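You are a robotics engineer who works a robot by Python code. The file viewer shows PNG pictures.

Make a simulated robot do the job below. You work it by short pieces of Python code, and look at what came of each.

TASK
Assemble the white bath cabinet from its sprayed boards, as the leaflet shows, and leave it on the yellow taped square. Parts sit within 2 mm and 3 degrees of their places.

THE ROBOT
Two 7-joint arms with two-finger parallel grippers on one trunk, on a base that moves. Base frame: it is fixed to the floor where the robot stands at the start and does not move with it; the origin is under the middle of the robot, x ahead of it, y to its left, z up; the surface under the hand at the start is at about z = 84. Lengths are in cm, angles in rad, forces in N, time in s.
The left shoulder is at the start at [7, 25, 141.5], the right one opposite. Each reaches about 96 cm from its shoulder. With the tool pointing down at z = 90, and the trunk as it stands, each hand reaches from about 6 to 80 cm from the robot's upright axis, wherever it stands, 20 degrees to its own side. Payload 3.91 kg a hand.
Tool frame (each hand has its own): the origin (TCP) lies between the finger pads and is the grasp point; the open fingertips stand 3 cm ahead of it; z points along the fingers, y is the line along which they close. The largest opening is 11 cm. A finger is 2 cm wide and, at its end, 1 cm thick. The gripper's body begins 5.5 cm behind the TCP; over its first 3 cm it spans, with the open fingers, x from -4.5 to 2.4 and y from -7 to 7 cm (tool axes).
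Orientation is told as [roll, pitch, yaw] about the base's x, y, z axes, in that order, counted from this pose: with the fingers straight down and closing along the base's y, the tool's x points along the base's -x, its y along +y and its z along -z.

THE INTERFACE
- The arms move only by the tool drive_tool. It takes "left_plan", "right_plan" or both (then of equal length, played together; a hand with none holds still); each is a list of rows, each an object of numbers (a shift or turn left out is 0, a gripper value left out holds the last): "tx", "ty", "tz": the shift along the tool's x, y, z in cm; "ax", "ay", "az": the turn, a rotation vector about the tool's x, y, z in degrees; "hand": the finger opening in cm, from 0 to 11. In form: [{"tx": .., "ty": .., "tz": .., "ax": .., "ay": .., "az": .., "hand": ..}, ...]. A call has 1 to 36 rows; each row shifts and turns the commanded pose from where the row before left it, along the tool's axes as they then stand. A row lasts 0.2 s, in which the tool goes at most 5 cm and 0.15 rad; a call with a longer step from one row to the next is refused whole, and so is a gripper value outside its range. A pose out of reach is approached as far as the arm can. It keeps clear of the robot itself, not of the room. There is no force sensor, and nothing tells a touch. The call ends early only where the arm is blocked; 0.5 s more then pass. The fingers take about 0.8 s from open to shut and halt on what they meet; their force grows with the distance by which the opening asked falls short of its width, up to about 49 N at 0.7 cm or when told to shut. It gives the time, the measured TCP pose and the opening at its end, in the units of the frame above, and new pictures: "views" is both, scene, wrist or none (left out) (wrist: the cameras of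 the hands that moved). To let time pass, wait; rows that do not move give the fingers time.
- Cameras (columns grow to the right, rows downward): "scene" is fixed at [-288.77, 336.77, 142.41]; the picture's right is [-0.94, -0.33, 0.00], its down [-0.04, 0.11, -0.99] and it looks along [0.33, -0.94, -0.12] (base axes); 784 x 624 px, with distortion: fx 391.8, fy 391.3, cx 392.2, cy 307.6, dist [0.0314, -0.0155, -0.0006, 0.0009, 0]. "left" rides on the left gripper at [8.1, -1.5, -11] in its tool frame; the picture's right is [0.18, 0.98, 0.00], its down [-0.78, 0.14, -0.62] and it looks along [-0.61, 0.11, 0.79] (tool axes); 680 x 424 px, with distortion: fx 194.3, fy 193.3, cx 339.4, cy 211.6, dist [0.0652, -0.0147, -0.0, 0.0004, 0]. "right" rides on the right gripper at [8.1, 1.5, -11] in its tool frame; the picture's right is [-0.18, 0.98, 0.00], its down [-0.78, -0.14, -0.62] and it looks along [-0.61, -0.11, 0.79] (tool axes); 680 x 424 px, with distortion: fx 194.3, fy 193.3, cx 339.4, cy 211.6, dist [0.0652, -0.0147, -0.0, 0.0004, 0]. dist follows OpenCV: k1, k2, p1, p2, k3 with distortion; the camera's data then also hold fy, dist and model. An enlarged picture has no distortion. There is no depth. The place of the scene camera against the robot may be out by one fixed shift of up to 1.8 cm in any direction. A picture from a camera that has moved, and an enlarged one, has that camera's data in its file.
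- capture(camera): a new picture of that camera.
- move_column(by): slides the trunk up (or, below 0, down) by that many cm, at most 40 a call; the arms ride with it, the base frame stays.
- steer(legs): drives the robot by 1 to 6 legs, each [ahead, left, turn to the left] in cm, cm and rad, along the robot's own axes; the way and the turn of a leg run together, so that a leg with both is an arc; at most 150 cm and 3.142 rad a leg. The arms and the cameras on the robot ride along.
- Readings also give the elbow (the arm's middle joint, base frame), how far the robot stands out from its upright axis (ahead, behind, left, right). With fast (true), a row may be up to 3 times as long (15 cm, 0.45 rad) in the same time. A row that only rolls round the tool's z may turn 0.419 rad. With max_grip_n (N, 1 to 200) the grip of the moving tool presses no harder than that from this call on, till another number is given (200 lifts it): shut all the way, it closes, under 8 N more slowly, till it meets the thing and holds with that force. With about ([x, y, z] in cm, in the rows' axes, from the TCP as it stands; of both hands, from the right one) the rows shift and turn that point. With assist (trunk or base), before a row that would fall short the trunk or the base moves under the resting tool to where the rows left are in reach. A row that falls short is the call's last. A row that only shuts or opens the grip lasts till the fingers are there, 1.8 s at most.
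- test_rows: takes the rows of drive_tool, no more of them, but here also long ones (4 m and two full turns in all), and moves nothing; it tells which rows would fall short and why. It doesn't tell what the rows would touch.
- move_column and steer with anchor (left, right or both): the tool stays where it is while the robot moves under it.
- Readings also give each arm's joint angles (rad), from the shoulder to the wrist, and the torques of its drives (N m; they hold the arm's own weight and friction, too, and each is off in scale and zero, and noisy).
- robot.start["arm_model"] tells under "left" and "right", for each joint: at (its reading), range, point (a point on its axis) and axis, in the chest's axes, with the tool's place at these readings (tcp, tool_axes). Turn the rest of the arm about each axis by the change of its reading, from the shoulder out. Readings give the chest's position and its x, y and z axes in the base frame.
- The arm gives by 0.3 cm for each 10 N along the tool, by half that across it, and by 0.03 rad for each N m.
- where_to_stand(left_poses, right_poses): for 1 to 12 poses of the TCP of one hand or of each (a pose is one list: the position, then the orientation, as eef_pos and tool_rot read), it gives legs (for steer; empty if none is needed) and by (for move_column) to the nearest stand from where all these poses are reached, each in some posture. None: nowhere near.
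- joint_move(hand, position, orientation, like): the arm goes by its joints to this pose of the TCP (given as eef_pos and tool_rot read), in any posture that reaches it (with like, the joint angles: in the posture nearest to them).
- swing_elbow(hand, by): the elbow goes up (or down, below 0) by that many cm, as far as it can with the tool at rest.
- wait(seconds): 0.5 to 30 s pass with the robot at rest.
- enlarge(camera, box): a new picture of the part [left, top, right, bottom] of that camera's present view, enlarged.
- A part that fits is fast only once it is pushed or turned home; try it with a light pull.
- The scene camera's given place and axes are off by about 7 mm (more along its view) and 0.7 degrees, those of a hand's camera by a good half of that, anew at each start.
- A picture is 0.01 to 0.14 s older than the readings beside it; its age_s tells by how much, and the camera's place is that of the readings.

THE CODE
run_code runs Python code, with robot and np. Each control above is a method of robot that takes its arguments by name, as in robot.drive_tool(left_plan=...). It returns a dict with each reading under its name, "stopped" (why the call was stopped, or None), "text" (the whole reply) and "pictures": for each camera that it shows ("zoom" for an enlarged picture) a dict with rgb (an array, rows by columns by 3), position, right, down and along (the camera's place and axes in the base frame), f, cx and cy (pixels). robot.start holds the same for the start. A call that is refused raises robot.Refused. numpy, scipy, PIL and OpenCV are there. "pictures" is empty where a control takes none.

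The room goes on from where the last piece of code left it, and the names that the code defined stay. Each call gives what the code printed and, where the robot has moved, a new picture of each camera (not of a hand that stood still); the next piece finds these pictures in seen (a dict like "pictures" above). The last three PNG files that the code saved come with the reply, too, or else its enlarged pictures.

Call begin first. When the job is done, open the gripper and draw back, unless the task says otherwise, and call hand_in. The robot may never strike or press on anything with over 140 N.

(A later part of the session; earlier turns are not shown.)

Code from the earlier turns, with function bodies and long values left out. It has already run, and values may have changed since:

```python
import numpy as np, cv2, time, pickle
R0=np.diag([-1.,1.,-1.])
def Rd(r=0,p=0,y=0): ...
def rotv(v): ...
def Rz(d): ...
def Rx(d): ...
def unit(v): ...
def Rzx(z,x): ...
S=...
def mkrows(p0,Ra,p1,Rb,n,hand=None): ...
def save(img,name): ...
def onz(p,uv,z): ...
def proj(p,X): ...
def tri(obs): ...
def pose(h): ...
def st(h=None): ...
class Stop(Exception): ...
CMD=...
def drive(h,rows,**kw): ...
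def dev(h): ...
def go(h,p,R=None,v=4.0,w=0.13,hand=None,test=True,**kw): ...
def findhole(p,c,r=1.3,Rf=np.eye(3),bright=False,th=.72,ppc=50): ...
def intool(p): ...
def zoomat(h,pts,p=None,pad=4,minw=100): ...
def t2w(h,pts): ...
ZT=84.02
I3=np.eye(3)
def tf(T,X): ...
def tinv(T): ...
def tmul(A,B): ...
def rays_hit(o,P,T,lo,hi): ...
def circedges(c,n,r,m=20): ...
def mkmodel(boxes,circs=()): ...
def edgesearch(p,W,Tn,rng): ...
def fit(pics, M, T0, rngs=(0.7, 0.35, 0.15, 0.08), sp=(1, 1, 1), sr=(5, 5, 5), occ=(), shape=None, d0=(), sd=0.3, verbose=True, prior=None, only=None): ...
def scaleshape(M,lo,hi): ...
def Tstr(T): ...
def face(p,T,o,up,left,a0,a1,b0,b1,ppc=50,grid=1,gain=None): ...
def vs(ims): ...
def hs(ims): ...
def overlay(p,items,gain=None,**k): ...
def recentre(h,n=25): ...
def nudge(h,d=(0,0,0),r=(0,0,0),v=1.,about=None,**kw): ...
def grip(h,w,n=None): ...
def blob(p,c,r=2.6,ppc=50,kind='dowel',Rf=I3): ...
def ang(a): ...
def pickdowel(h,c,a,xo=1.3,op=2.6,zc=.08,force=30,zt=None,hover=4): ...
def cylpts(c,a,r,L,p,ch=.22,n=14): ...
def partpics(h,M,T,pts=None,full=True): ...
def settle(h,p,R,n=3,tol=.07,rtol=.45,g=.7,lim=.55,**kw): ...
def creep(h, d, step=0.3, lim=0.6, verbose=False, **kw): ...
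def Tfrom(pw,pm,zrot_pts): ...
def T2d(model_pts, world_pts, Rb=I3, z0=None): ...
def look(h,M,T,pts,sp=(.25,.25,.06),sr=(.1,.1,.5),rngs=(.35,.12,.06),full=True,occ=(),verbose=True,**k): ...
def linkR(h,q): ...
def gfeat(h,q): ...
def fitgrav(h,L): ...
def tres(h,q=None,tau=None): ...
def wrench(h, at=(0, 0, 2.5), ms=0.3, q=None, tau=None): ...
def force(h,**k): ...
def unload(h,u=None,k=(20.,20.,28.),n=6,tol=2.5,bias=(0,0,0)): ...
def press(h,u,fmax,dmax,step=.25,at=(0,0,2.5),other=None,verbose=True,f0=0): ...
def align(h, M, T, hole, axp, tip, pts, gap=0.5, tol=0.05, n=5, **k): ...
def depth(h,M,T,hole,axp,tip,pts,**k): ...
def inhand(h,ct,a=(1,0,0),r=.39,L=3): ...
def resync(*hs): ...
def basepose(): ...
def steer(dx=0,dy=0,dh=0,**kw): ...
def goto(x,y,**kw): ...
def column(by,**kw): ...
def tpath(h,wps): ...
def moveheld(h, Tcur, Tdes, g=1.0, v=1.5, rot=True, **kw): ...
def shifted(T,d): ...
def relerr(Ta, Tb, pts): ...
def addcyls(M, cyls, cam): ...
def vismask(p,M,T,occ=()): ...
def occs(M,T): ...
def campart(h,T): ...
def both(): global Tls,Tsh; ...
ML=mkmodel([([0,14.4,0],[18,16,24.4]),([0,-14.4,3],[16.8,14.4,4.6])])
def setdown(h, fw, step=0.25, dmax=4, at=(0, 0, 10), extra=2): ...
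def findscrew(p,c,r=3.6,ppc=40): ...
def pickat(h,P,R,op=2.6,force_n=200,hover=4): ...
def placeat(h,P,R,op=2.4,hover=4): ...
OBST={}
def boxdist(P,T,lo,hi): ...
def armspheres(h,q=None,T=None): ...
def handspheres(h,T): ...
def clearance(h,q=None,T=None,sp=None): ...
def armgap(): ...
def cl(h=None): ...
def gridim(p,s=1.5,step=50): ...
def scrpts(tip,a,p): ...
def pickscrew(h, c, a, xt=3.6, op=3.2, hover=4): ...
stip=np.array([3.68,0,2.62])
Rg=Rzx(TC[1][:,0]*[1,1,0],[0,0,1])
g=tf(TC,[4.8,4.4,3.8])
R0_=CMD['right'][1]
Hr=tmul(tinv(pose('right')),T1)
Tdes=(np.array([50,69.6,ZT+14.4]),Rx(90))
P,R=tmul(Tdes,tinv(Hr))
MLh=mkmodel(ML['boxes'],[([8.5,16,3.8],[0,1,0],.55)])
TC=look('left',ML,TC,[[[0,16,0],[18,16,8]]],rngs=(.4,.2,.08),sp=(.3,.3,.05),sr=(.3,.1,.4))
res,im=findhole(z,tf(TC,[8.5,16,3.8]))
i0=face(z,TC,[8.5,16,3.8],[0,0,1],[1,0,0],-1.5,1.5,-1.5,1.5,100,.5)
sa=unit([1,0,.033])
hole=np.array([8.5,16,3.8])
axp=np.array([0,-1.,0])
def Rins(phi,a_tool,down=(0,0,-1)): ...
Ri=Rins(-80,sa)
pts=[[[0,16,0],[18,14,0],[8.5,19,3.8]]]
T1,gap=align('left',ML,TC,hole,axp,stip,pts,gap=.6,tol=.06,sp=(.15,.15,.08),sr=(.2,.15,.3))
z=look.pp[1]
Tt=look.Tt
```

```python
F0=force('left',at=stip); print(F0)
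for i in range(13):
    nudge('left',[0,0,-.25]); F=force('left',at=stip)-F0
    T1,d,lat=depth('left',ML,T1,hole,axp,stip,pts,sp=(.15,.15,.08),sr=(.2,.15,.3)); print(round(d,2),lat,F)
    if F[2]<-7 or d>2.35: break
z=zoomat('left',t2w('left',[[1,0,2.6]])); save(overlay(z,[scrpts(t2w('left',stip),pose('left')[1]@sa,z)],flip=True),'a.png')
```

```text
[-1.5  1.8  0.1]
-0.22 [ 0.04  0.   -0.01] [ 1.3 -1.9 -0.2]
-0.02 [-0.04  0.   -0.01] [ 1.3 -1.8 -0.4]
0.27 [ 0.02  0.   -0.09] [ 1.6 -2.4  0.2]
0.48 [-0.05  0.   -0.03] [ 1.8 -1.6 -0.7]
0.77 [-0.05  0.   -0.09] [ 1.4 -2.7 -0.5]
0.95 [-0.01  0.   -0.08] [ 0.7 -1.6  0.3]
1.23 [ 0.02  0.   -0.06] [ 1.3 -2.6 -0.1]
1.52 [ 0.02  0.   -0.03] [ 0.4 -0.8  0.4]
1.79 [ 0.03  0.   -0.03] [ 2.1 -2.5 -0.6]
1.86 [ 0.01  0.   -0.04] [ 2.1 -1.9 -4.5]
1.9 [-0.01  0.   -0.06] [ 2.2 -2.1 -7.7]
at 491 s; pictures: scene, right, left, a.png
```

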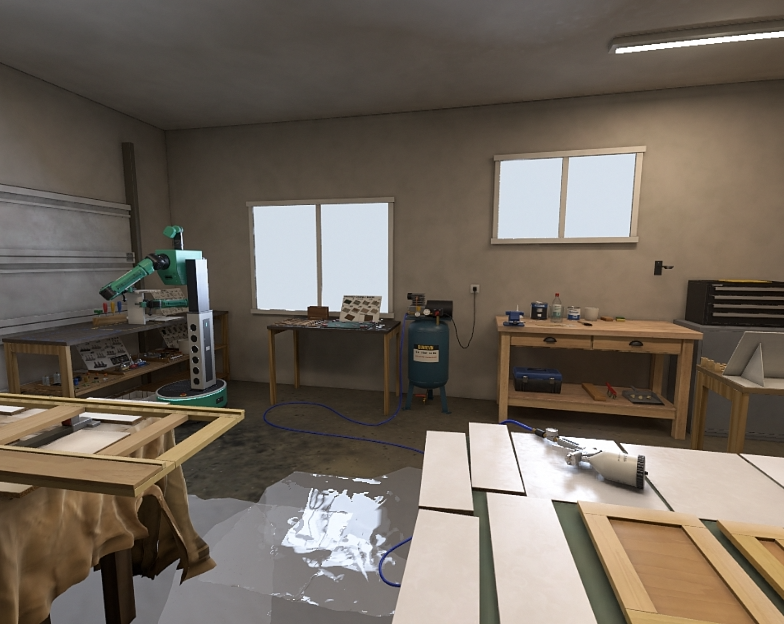

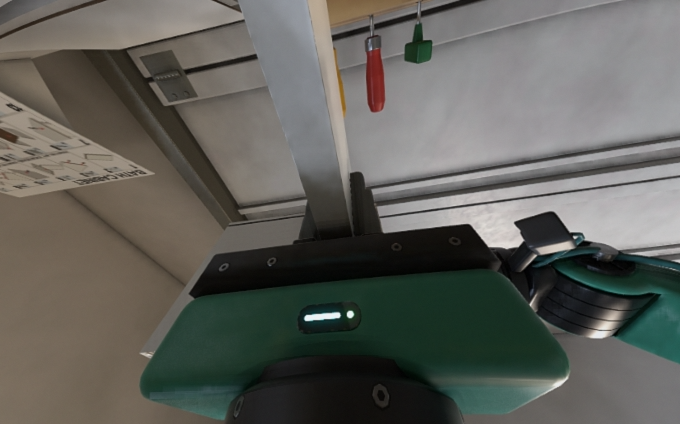

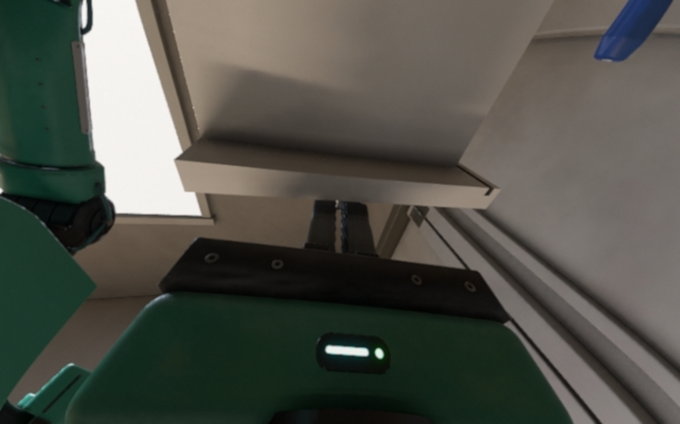

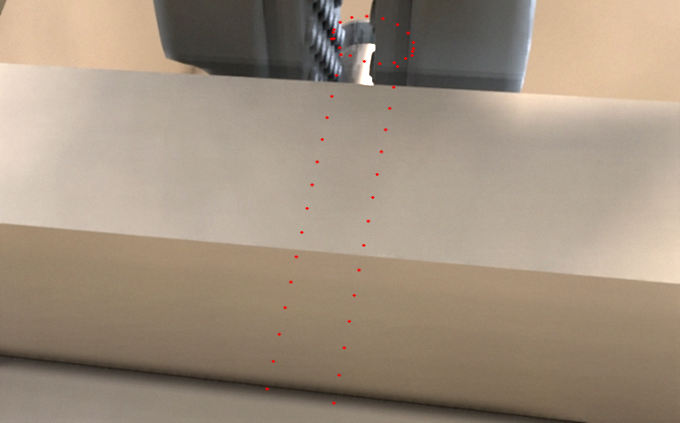

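```python
nudge('left',[0,0,.25]); grip('left',3); zt=CMD['left'][1][:,2]; nudge('left',-zt*5,v=1.5); nudge('left',[0,3,7],v=3)
go('left',[58,78,128],Rd(0,-40,-85),hand=8); go('left',[58,66,126],Rd(0,-10,-88))
TC=look('left',MLh,T1,[[[0,16,0],[18,16,8]]],rngs=(.4,.2,.08),sp=(.3,.3,.05),sr=(.3,.1,.4)); print(Tstr(TC))
z=zoomat('left',tf(TC,[[8.5,16,3.8],[8.5,19.2,3.8]]))
Rv=TC[1]@np.c_[[1,0,0],[0,0,-1],[0,1,0]]
save(hs([overlay(z,[scrpts(tf(TC,[8.5,16-1.85,3.8]),TC[1]@axp,z)],flip=True),face(z,TC,[8.5,19.15,3.8],[1,0,0],[0,0,-1],-1,1,-1,1,200,.25)]),'a.png')
```

```text
fit shift [-0.11  0.08  0.07] rot [-0.03  0.08 -0.11] sd [0.006 0.006 0.017] [0.03 0.04 0.04] n 543 med 0.013 inl 0.94 
[49.85 69.38 98.44] [90.12  0.05  0.21]
at 499 s; pictures: scene, right, left, a.png
```

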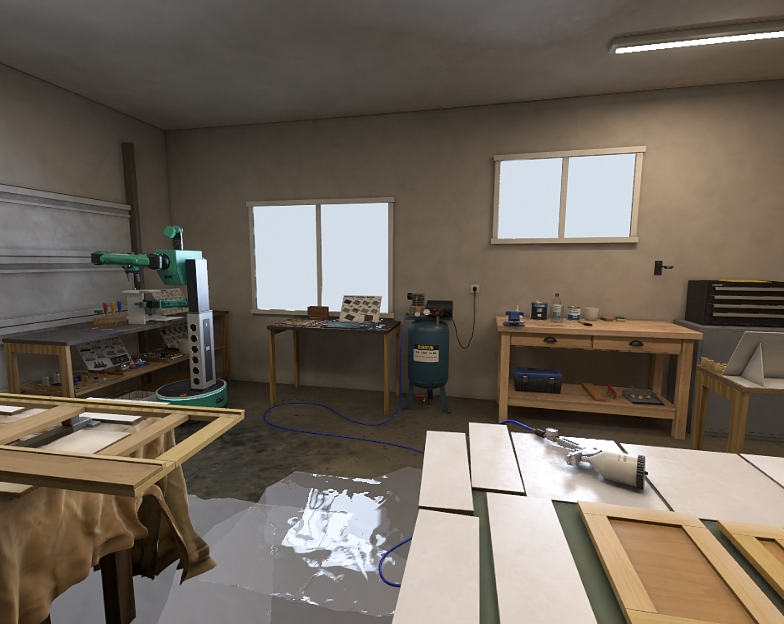

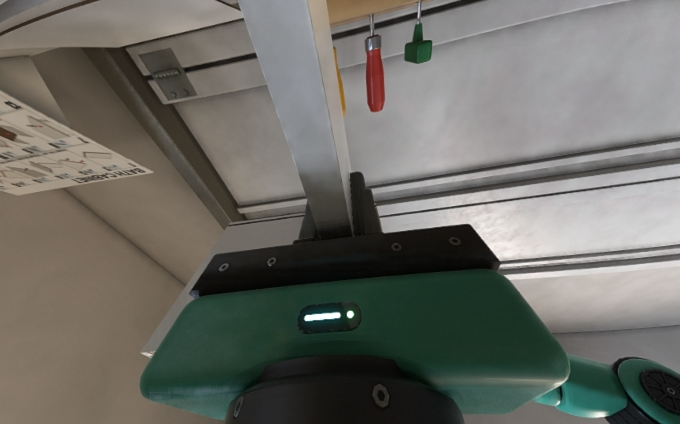

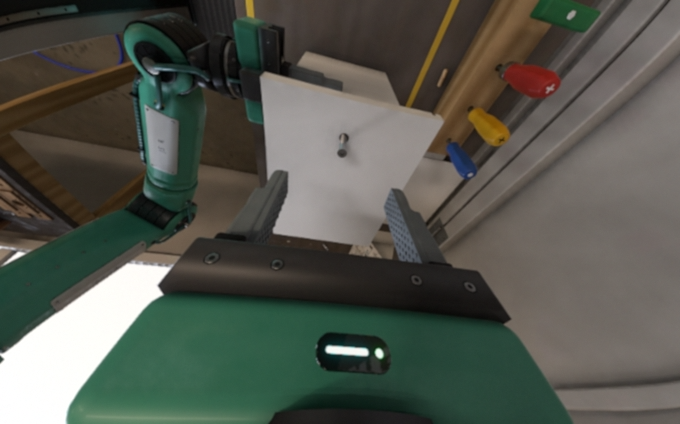

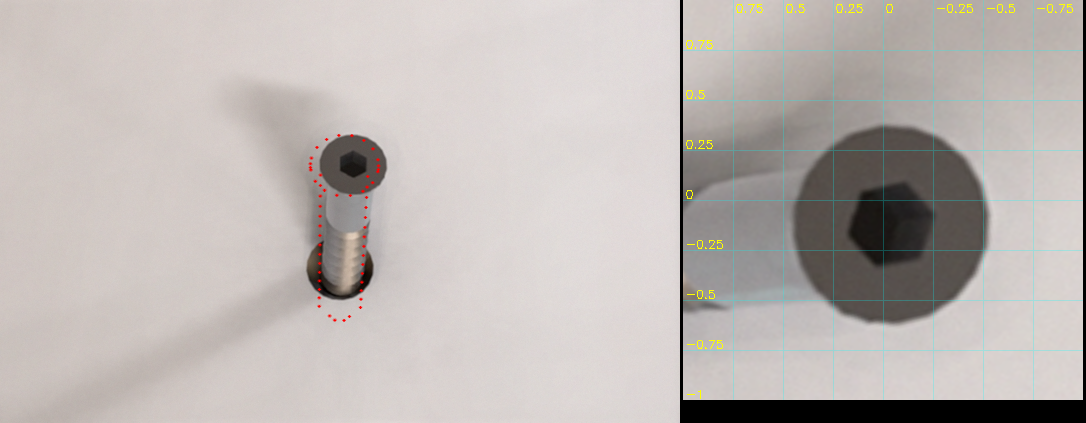

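```python
nudge('left',[0,0,3],v=3); go('left',[66,92,124],Rd(0,0,-90),hand=9)
F0=force('right'); p0=pose('right')[0]
column(-10,anchor='right'); print(F0,force('right'),pose('right')[0]-p0); cl()
print(tpath('left',[([80,86,110],None),([84.7,79.3,108],None),([84.7,79.3,98.3],None)]))
go('left',[80,86,112]); go('left',[84.7,79.3,106]); cl('left'); st('left')
z=zoomat('left',[[81,78,97.6],[88.5,80.5,97.6],[84.6,79,91]])
save(hs([overlay(z,[]),face(z,(np.array([84.7,79.3,97.62]),I3),[0,0,0],[1,0,0],[0,1,0],-4,4,-2,2,80,.5)]),'a.png')
```

```text
chest z 131.18 None
[-1.2 -1.8 -7.6] [ 2.   0.4 -9.8] [-0.06   0.007 -0.09 ]
 clear left {'bench': 35.9, 'wall': 26.6, 'tools': 18.8, 'cab': 18.6} arms 23.8
 clear right {'bench': 7.9, 'wall': 50.3, 'tools': 31.3, 'cab': 1.5} arms 23.8
every row is in reach
 clear left {'bench': 27.7, 'wall': 7.6, 'tools': 7.7, 'cab': 11.0} arms 25.4
left pos [ 84.64  79.18 105.9 ] rpy [  0.3   0.2 -89.8] open 9.03 q [ 1.49  0.24 -1.6   0.78  1.54 -1.48 -1.02] elb [ 52.  96. 128.]
chest [  6.   63.9 131.5] head -0.1 t 507.6 stopped None
at 508 s; pictures: scene, left, a.png
```

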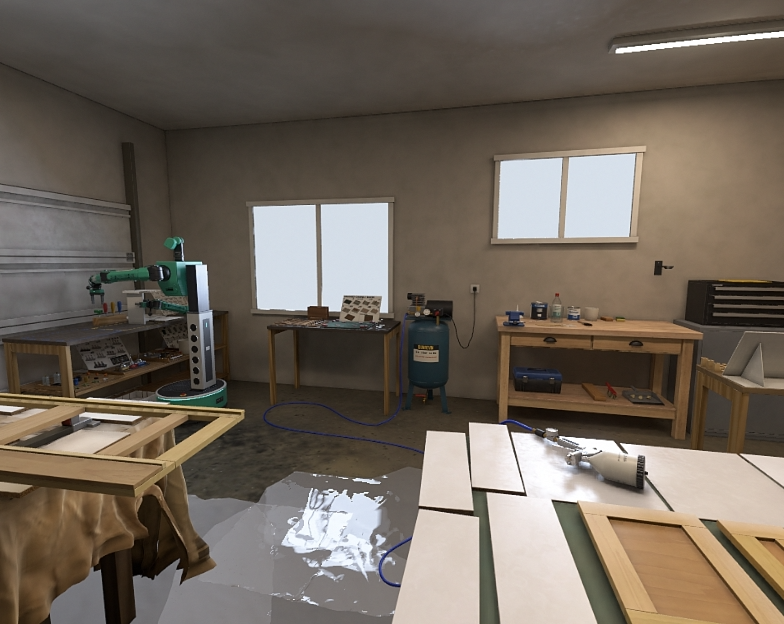

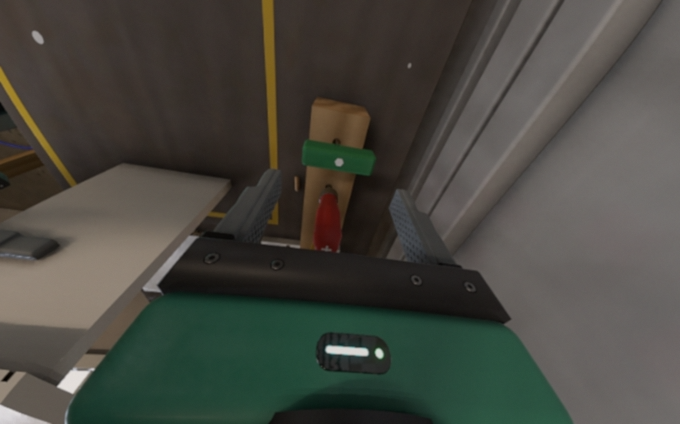

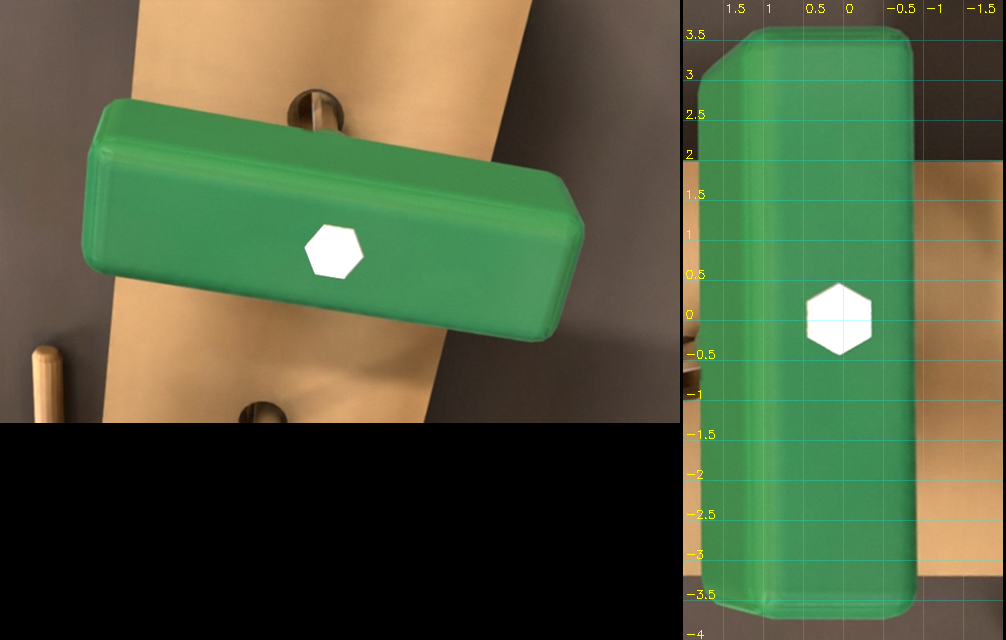

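```python
res,_=findhole(z,[84.47,79.07,91.0],r=1.0); print(res)
Rk=Rd(0,0,-90); PK=np.array([84.7,79.3,98.1])
print(settle('left',PK+[0,0,3.5],Rk,v=1.5)); print(settle('left',PK,Rk,v=1),force('left')); cl('left')
print(grip('left',0,200),force('left')); KEYHOME=pose('left'); print(KEYHOME[0])
for i in range(4): nudge('left',[0,0,2],v=.8); print(force('left'))
nudge('left',[0,0,3],v=1.5)
z=intool(zoomat('left',t2w('left',[[0,-4,0],[0,4,0],[0,0,14]])))
save(overlay(z,[np.outer(np.arange(3,15),[0,0,1])],s=1.5),'a.png')
```

```text
(array([84.934, 79.432, 91.   ]), np.float64(0.46241006202702833), np.float64(1.21771102229242))
(array([ 0.019, -0.063,  0.07 ]), array([-0.001, -0.344,  0.298]))
(array([-0.012, -0.069, -0.09 ]), array([ 0.056, -0.287,  0.413])) [0.4 0.1 0.2]
 clear left {'bench': 19.9, 'wall': 7.4, 'tools': -0.1, 'cab': 12.0} arms 21.7
7.51 [0.6 0.2 1.2]
[84.731 79.367 98.21 ]
[-0.4  0.6  1.4]
[0.4 0.7 1.3]
[-0.5  1.2  0.8]
[0.7 0.2 1.6]
at 520 s; pictures: scene, right, left, a.png
```

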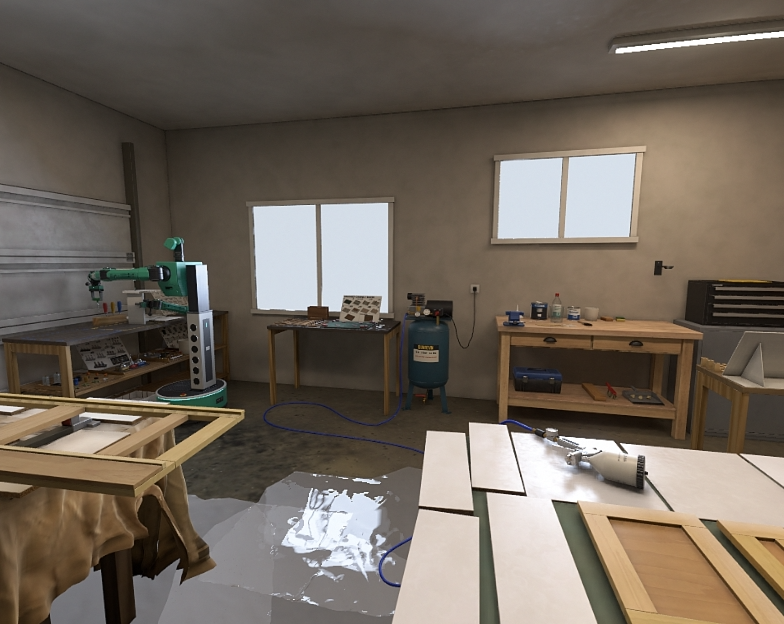

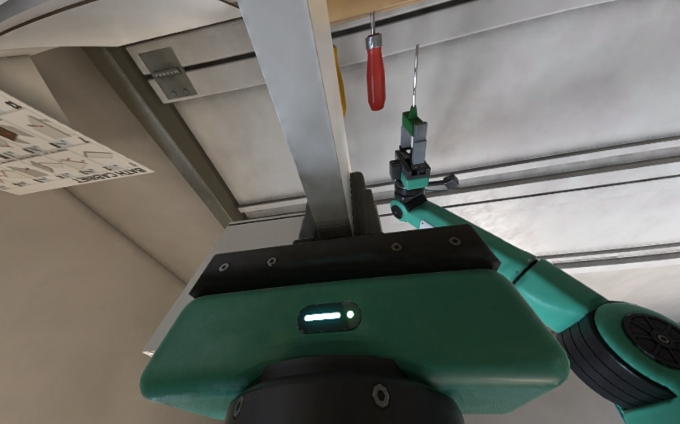

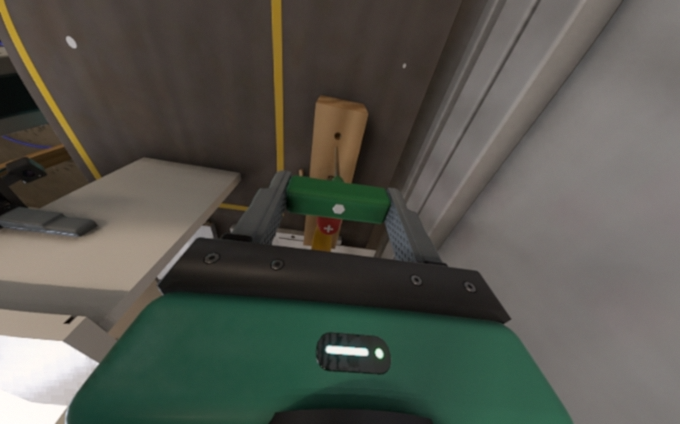

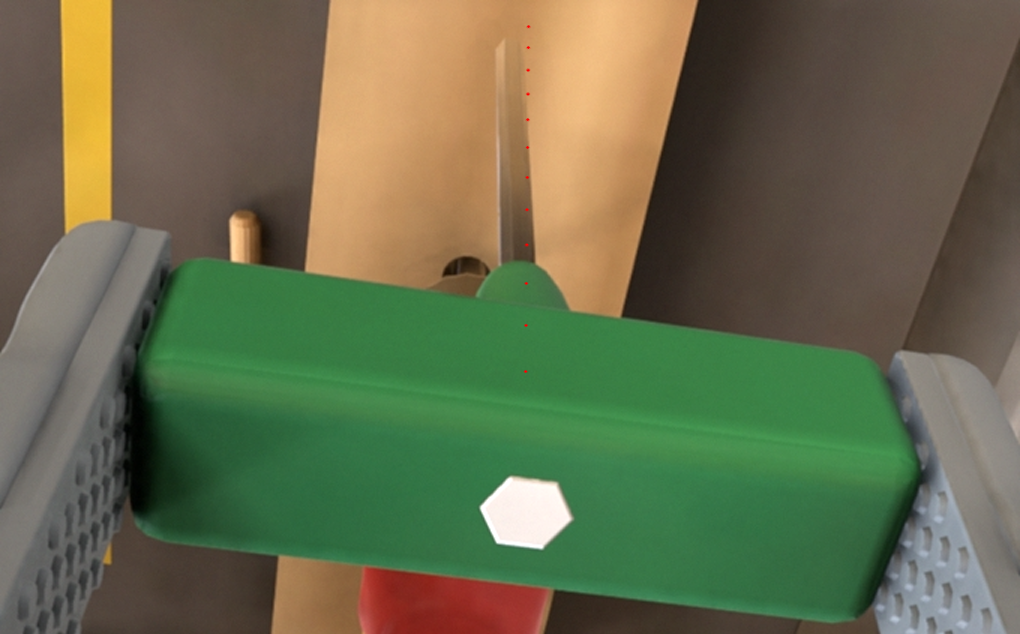

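```python
go('left',[76,88,111]); go('left',[70,81,111]); cl('left')
zl=zoomat('left',t2w('left',[[0,0,13]]),minw=60); zr=zoomat('right',t2w('left',[[0,0,3],[0,0,14]]))
TL=zl['T']
save(hs([gridim(zl,1),gridim(zr,1)]),'a.png')
```

```text
clear left {'bench': 33.0, 'wall': 22.4, 'tools': 13.9, 'cab': 7.9} arms 19.3
at 523 s; pictures: scene, right, left, a.png
```

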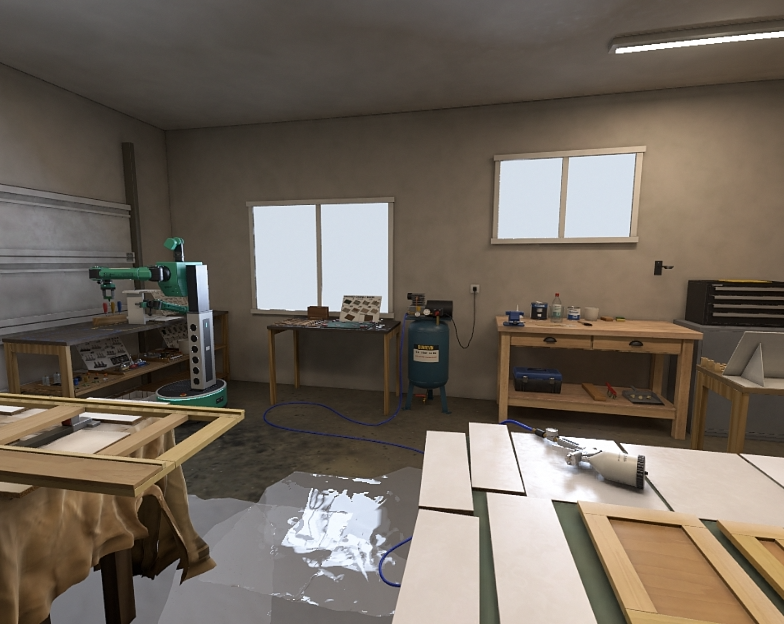

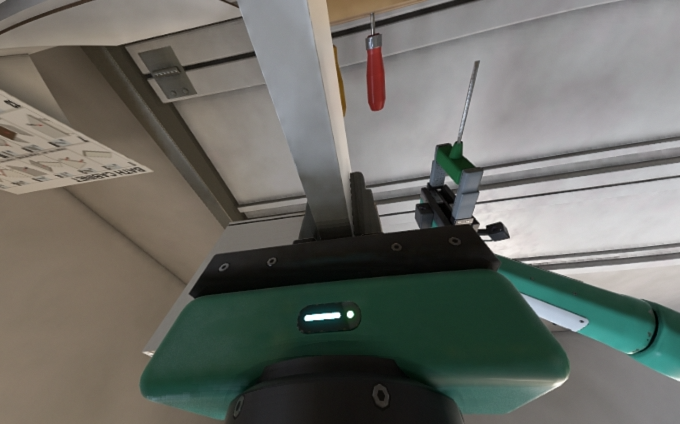

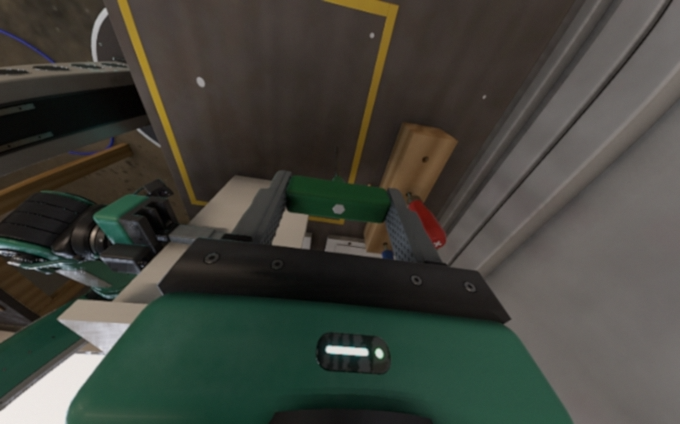

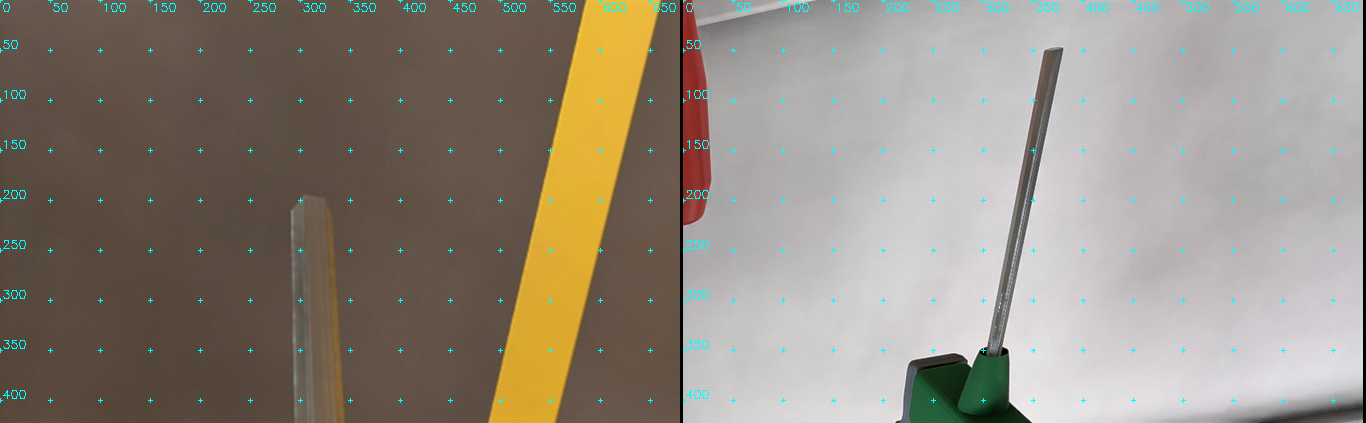

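```python
X,e=tri([(zl,(311.5,213.5)),(zr,(371,49))]); print(tf(tinv(TL),X),e)
zlt=intool(zl); ktip=onz(zlt,(311.5,213.5),tf(tinv(TL),X)[2]); 
ktop=onz(z,(526/1.5,513/1.5),98.21-97.62); ka=unit(ktip-ktop); print(ktip,ktop,ka,np.linalg.norm(ktip-ktop))
print(proj(zr,tf(TL,[ktop+ka*t for t in(4,4.5,13)])))
go('left',[66,90,122]); p0=pose('right')[0]; column(15,anchor='right'); print(force('right'),pose('right')[0]-p0)
lib = r'''
def keypose(tipw,yaw,ktip,ka,down=(0,0,-1)):
    R=Rz(yaw)@R0@rotv(np.cross(ka,[0,0,1.])); R=rotv(np.cross([0,0,-1.],down))@R
    return np.array(tipw,float)-R@ktip,R
def yawof(h):
    R=CMD[h][1]; return np.degrees(np.arctan2(-R[0,1],R[1,1]))
'''
open('lib25.py','w').write(lib); exec(lib)
head=tf(TC,[8.38,19.15,3.84]); print(head)
go('left',*keypose(head+[0,8,4],-90,ktip,ka)); go('left',*keypose(head+[0,0,3],-46,ktip,ka)); st('left'); cl('left'); print([l for l in S['text'].split('\n') if 'allow' in l])
print(tpath('left',[keypose(head+[0,0,3],y,ktip,ka) for y in(0,60,120)]))
```

```text
[-0.316 -0.253 13.604] [0.003 0.003]
[-0.319 -0.252 13.604] [-0.106  0.04   0.59 ] [-0.016 -0.022  1.   ] 13.019126133122706
[[309.078 362.529]
 [311.798 348.696]
 [370.537  49.935]]
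chest z 146.31 None
[ 0.3  0.1 -7.5] [ 0.003  0.12  -0.14 ]
[ 58.262  65.527 117.571]
left pos [ 58.28  65.54 134.24] rpy [  1.1   0.8 -45.6] open 7.51 q [ 1.76  0.37 -1.6   1.78  1.74 -1.59  0.61] elb [ 50. 101. 153.]
chest [  5.9  63.8 146. ] head -0.1 t 530.7 stopped None
 clear left {'bench': 55.9, 'wall': 33.6, 'tools': 39.5, 'cab': 25.5} arms 33.3
["left joints allow a turn about the tool's z of: [3.491, -2.443]"]
every row is in reach
at 531 s; pictures: scene, right, left
```

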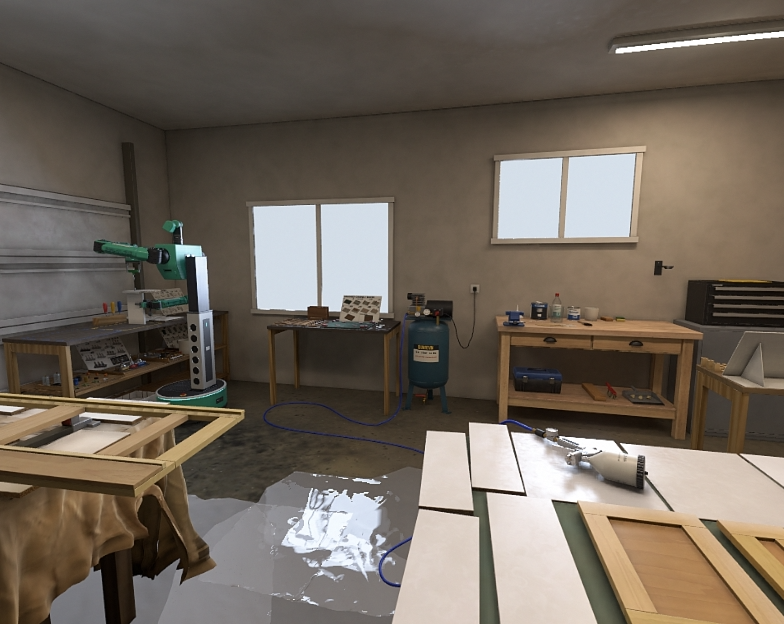

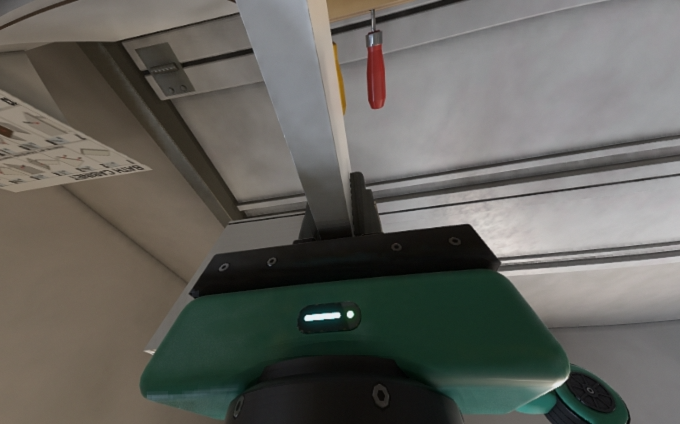

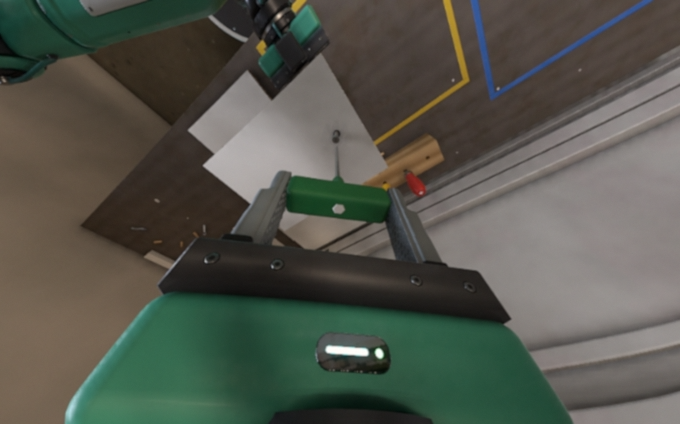

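```python
lib = r'''
Mhead=mkmodel([],[([0,0,0],[0,0,1],.49)]); Mhead['P'],Mhead['Tn'],Mhead['A'],Mhead['B']=circedges([0,0,0],[0,0,1],.49,48); Mhead['id']=np.zeros(48,int)
def keyocc(Tt):
    R=Tt[1]@rotv(np.cross([0,0,1.],ka)); return [((tf(Tt,ktip),R),[-.27,-.27,-12],[.27,.27,.03])]
def seehead(h,head,rngs=(.25,.1,.04)):
    z=zoomat(h,[head],minw=60); Tt=z['T']; seehead.z=z
    T=fit([z],Mhead,(np.array(head,float),I3),rngs=rngs,sp=(.3,.3,.002),sr=(.01,.01,.01),occ=keyocc(Tt),verbose=False); seehead.T=T
    return T[0],tf(Tt,ktip)
def headim(r=1.0,ppc=110):
    z=seehead.z; T=seehead.T; im=face(z,T,[0,0,0],[1,0,0],[0,1,0],-r,r,-r,r,ppc,0).copy(); c=int(r*ppc)
    cv2.circle(im,(c,c),int(.49*ppc),(255,0,0),1); return im
def centre(h,head,gap=.5,tol=.04,n=6,verbose=True):
    for i in range(n):
        hd,tp=seehead(h,head); e=hd-tp; e[2]+=gap
        if verbose: print('  centre',e.round(2),'inl %.2f'%fit.last['inl'],fit.last['n'])
        if fit.last['inl']<.55 or abs(e[:2]).max()>.7: raise Stop('head?')
        head=np.array([*(hd[:2]*.6+np.array(head[:2])*.4),head[2]])
        if abs(e[:2]).max()<tol and abs(e[2])<.15: break
        nudge(h,e*np.array([.8,.8,.8*(abs(e[2])>.1)]))
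    return head,e
'''
open('lib26.py','w').write(lib); exec(lib)
go('left',*keypose(head+[0,0,3],14,ktip,ka)); print(settle('left',*keypose(head+[0,0,1.2],74,ktip,ka),rtol=.3))
head,e=centre('left',head,gap=1.2,tol=.06); i0=headim()
nudge('left',[0,0,-.7]); head,e=centre('left',head,gap=.4); i1=headim()
F0=force('left',at=ktip)
for i in range(8):
    nudge('left',[0,0,-.2]); F=force('left',at=ktip)-F0; print((t2w('left',ktip)-head).round(2),F)
    if F[2]<-8: break
seehead('left',head); save(hs([i0,i1,headim()]),'a.png')
```

```text
(array([ 0.083,  0.026, -0.07 ]), array([ 0.205, -0.034, -0.245]))
  centre [ 0.24 -0.03 -0.08] inl 1.00 38
  centre [ 0.13 -0.04  0.01] inl 1.00 36
  centre [0.01 0.12 0.06] inl 1.00 37
  centre [0.04 0.02 0.06] inl 1.00 34
  centre [-0.04  0.08 -0.16] inl 1.00 36
  centre [-0.06 -0.18  0.11] inl 1.00 37
  centre [ 0.03 -0.05  0.  ] inl 1.00 36
  centre [ 0.15  0.07 -0.13] inl 1.00 35
  centre [-0.09 -0.04  0.03] inl 1.00 37
  centre [0.05 0.01 0.03] inl 1.00 36
[ 0.06 -0.1   0.13] [-0.1 -0.5 -1.3]
[ 0.17 -0.08  0.11] [ 0.6 -0.3 -0.9]
[ 0.04 -0.06 -0.19] [ 0.   0.2 -2.4]
[ 0.02  0.01 -0.45] [ 0.5 -0.5 -1.3]
[ 0.11 -0.   -0.4 ] [-0.7  0.  -3.7]
[ 0.17 -0.14 -0.48] [ 0.4 -0.6 -7.7]
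[ 0.22 -0.14 -0.49] [ -0.5  -0.1 -12.4]
at 545 s; pictures: scene, left, a.png
```

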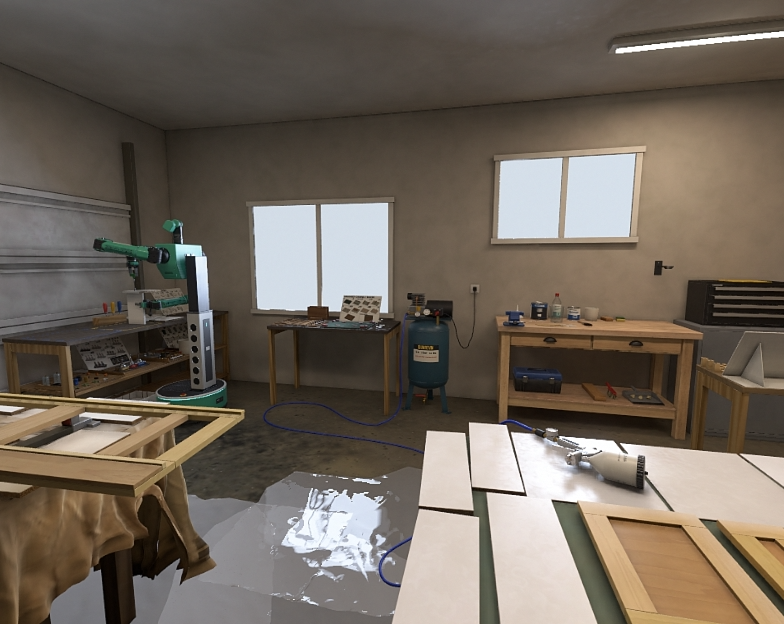

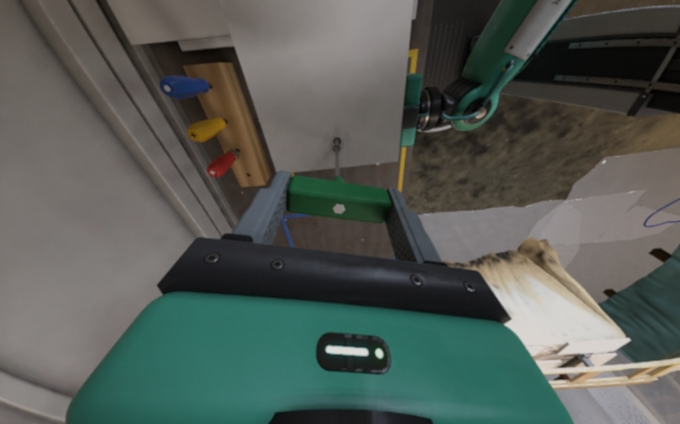

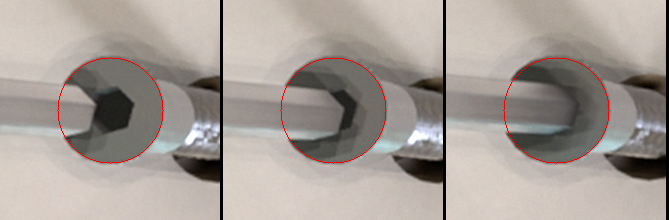

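```python
lib = r'''
def turnrows(h,deg,dz,per=8.,about=None,axis=(0,0,-1)):
    # turn clockwise (about axis) by deg round the key's commanded tip, feeding dz along axis
    P=CMD[h]; c=tf(P,ktip) if about is None else about; n=int(np.ceil(abs(deg)/per)); rows=[]; ax=unit(axis); Q0=P
    for i in range(1,n+1):
        Q=rotv(ax*np.radians(deg*i/n)); Pn=(c+Q@(P[0]-c)+ax*dz*i/n,Q@P[1]); rows+=mkrows(Q0[0],Q0[1],Pn[0],Pn[1],1); Q0=Pn
    return rows
def turn(h,deg,dz=0,per=8.,**k):
    rows=turnrows(h,deg,dz,per,**k)
    for i in range(0,len(rows),36): drive(h,rows[i:i+36])
def keystate(h):
    F,M=wrench(h,at=ktip,ms=.3); return F.round(1),round(tres(h)[6],2),t2w(h,ktip).round(2)
'''
open('lib27.py','w').write(lib); exec(lib)
print(keystate('left'),dev('left'))
for i in range(5):
    turn('left',60,.05); print(round(yawof('left')),keystate('left'),dev('left')[1].round(1),S['left_opening'],force('right'))
hd,tp=seehead('left',t2w('left',ktip)+[0,0,.38]); print(hd,tp)
z=seehead.z
save(hs([headim(),overlay(z,[])]),'a.png')
```

```text
(array([  0.1,   0.5, -11.5]), np.float64(-0.04), array([ 58.68,  65.34, 117.08])) (array([ 0.222, -0.15 ,  0.491]), array([-0.393, -0.21 ,  0.193]))
14 (array([  0.5,   0.3, -13.1]), np.float64(-0.18), array([ 58.58,  65.39, 117.07])) [ 0.2 -0.1  0.4] 7.51 [-1.6  0.3 -5.6]
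-46 (array([  1.2,  -0.6, -12.7]), np.float64(-0.16), array([ 58.48,  65.33, 117.03])) [-0.1 -0.4  0.5] 7.51 [-1.9  0.8 -6.1]
-106 (array([  0.8,  -0.4, -14.8]), np.float64(-0.15), array([ 58.51,  65.35, 116.95])) [-0.3 -0.2  0.2] 7.51 [-1.   1.6 -5.4]
-166 (array([  0.3,   0.7, -14.2]), np.float64(-0.16), array([ 58.38,  65.25, 116.97])) [-0.1 -0.2  0.4] 7.51 [-1.6  0.9 -5.2]
134 (array([  0.6,  -0.3, -14.7]), np.float64(-0.26), array([ 58.38,  65.47, 116.83])) [-0.2  0.1  0.6] 7.51 [-2.5  1.6 -7.7]
[ 58.332  65.424 117.211] [ 58.323  65.445 116.882]
at 555 s; pictures: scene, right, left, a.png
```

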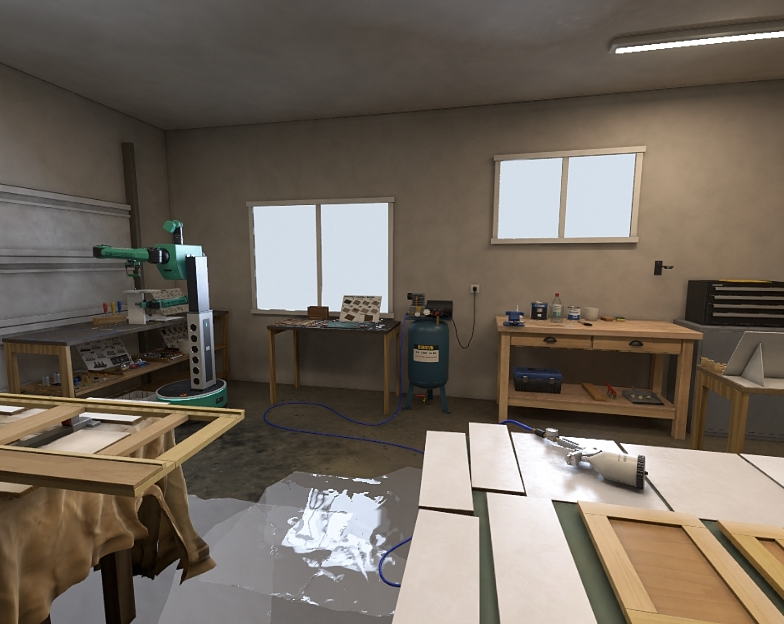

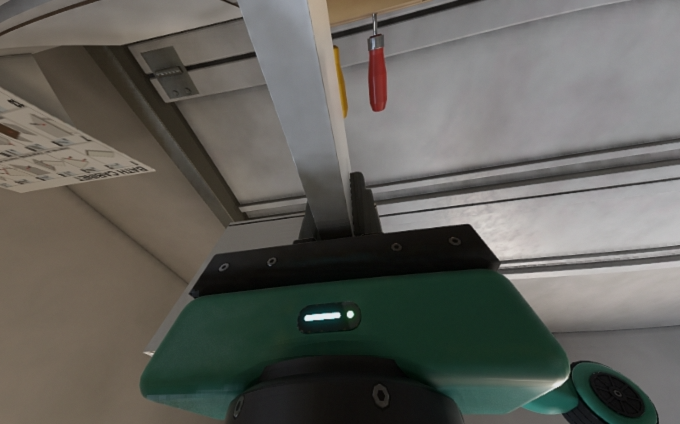

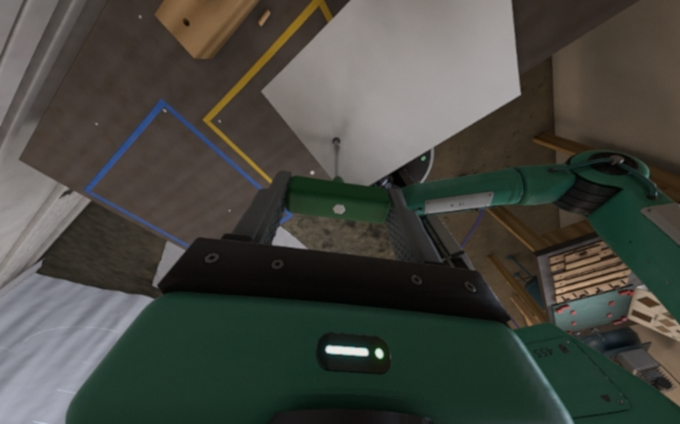

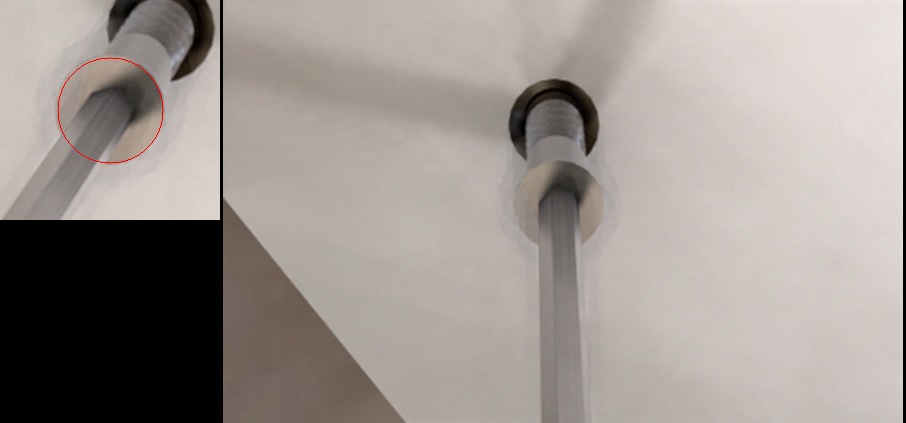

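```python
lib = r'''
def seat(h,head,tries=4):
    for t in range(tries):
        head,e=centre(h,head,gap=.35,tol=.06,n=4,verbose=False); F0=force(h,at=ktip)[2]
        nudge(h,[0,0,-.6])
        for i in range(8):
            F=force(h,at=ktip)[2]-F0
            if F<-7: break
            nudge(h,[0,0,-.2])
        d=head[2]-t2w(h,ktip)[2]
        if d>.2: return head,d
        print('  not seated',round(d,2),e.round(2))
        for a in(-6,14,-8):
            turn(h,a); d=head[2]-t2w(h,ktip)[2]
            if d>.22: nudge(h,[0,0,-.25]); return head,d
        nudge(h,[0,0,.8])
    raise Stop('seat')
def stroke(h,head,tmax=1.2,deg=300,segs=3,fz=11,back=True):
    if back:
        turn(h,-2); nudge(h,[0,0,1.35],v=.7); turn(h,-deg,per=8.5)
        head,d=seat(h,head)
    else: d=0
    out=[]; done=0
    for i in range(segs):
        F=force(h,at=ktip); dg=(deg+2)/segs
        turn(h,dg,.3*dg/360+np.clip((fz+F[2])/25,-.2,.2)); done+=dg; F,tq,tp=keystate(h); out.append(float(tq))
        if abs(tq)>tmax or S[h+'_opening']>KOP+.12: break
    head=np.array([head[0],head[1],tp[2]+.38])
    print('seat %.2f'%d,'tq',out,'F',F,'head z %.2f'%head[2],'op',S[h+'_opening'],'yaw %.0f'%yawof(h),'twist %.1f'%dev(h)[1][2],'t',S['clock'])
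    return head,done
'''
open('lib28.py','w').write(lib); exec(lib)
KOP=7.51; head=np.array([58.36,65.45,117.22]); ims=[]
for k in range(3):
    head,done=stroke('left',head); ims.append(headim())
save(hs(ims),'a.png')
```

```text
seat 0.40 tq [-0.3, -0.29, -0.34] F [  1.3  -0.8 -12.9] head z 117.01 op 7.51 yaw 134 twist 0.8 t 578.4
seat 0.47 tq [-0.31, -0.32, -0.4] F [  0.6   1.  -12.1] head z 116.66 op 7.51 yaw 134 twist 0.7 t 598.4
seat 0.32 tq [-0.47, -0.44, -0.47] F [  0.6   0.5 -10.5] head z 116.41 op 7.51 yaw 134 twist 1.1 t 617.9
at 618 s; pictures: scene, right, left, a.png
```

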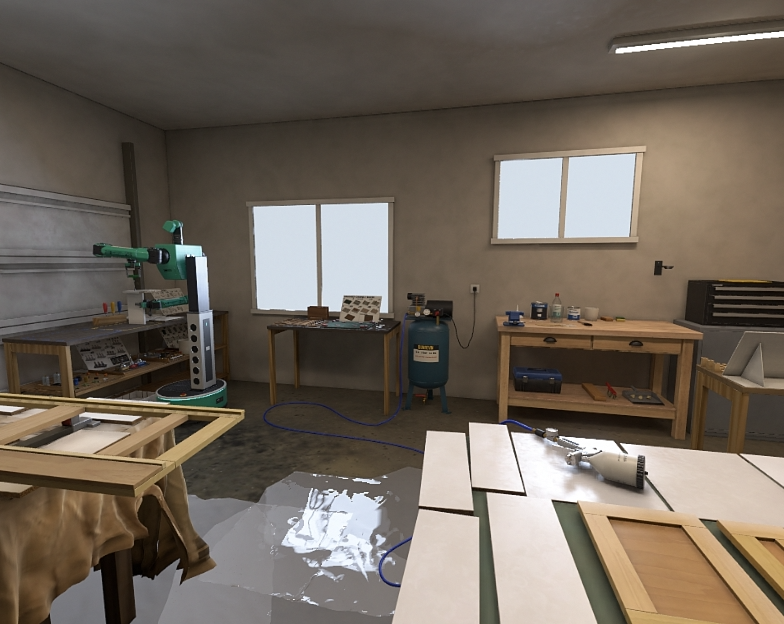

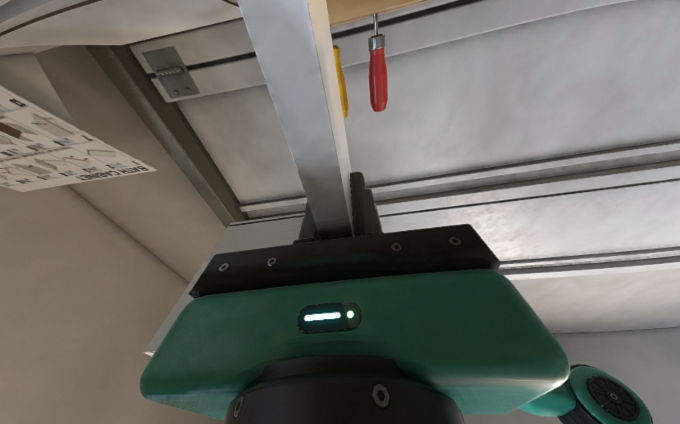

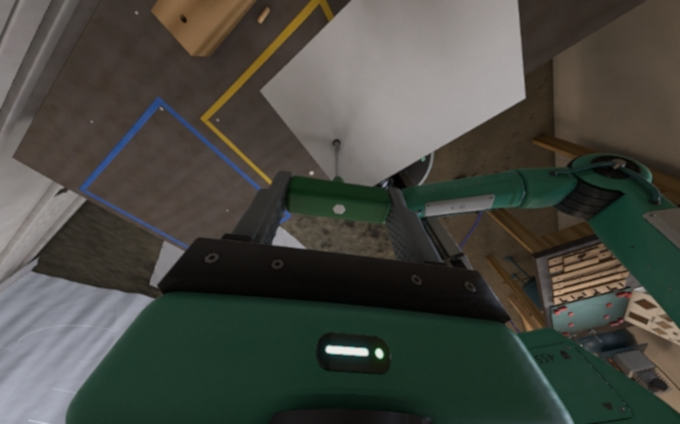

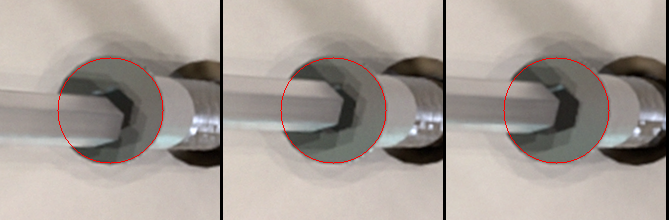

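```python
ims=[]; t0=time.time()
while head[2]>114.42+.5:
    head,done=stroke('left',head); ims.append(headim())
    if done<300: break
print(time.time()-t0); save(hs(ims),'a.png')
```

```text
seat 0.21 tq [-0.54, -0.54, -0.61] F [  0.5   0.7 -12.8] head z 116.40 op 7.51 yaw 134 twist 1.0 t 638.3
seat 0.43 tq [-0.57, -0.55, -0.65] F [ -1.  -0. -10.] head z 115.97 op 7.5 yaw 134 twist 1.4 t 660.5
seat 0.39 tq [-0.67, -0.7, -0.55] F [ -1.8   0.8 -10.2] head z 115.72 op 7.5 yaw 134 twist 1.4 t 680.9
  not seated 0.03 [ 0.04 -0.04  0.01]
seat 0.43 tq [-0.77, -0.66, -0.77] F [  0.7   1.1 -12.9] head z 115.50 op 7.5 yaw 140 twist 1.6 t 701.0
  not seated 0.19 [-0.02 -0.04  0.04]
seat 0.27 tq [-0.73, -0.92, -0.92] F [ 0.6  1.4 -8.8] head z 115.33 op 7.5 yaw 132 twist 1.7 t 722.7
  not seated 0.1 [0.03 0.02 0.14]
seat 0.23 tq [0.01, -0.08, -0.0] F [  1.    0.2 -15.4] head z 115.44 op 7.5 yaw 132 twist 0.3 t 747.1
seat 0.22 tq [-0.04, -0.01, -0.0] F [  0.6   0.4 -11.1] head z 115.49 op 7.5 yaw 132 twist 0.3 t 767.6
seat 0.44 tq [-0.05, -0.03, 0.04] F [ -0.2  -0.3 -10.8] head z 115.52 op 7.5 yaw 132 twist -0.0 t 787.7
seat 0.44 tq [-0.0, -0.09, -0.05] F [  1.9   0.4 -12.7] head z 115.55 op 7.5 yaw 132 twist 0.6 t 807.3
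seat 0.41 tq [-0.04, -0.1, -0.03] F [ -0.3   0.2 -14.7] head z 115.54 op 7.5 yaw 132 twist 0.5 t 827.3
seat 0.51 tq [-0.05, 0.01, 0.01] F [  0.5   0.  -10.4] head z 115.63 op 7.5 yaw 132 twist 0.3 t 846.6
seat 0.40 tq [0.07, -0.06, 0.01] F [  0.9  -0.1 -15.1] head z 115.52 op 7.5 yaw 132 twist 0.4 t 867.4
seat 0.43 tq [-0.02, -0.02, -0.02] F [  0.5   0.7 -13.5] head z 115.53 op 7.5 yaw 132 twist 0.3 t 887.6
seat 0.40 tq [-0.04, -0.02, -0.05] F [  0.4   0.2 -15.4] head z 115.65 op 7.5 yaw 132 twist 0.8 t 908.5
seat 0.65 tq [-0.07, 0.08, 0.03] F [ 1.5  1.7 -0.7] head z 114.81 op 7.5 yaw 132 twist 0.3 t 928.8
786.7446568012238
at 929 s; pictures: scene, right, left
```

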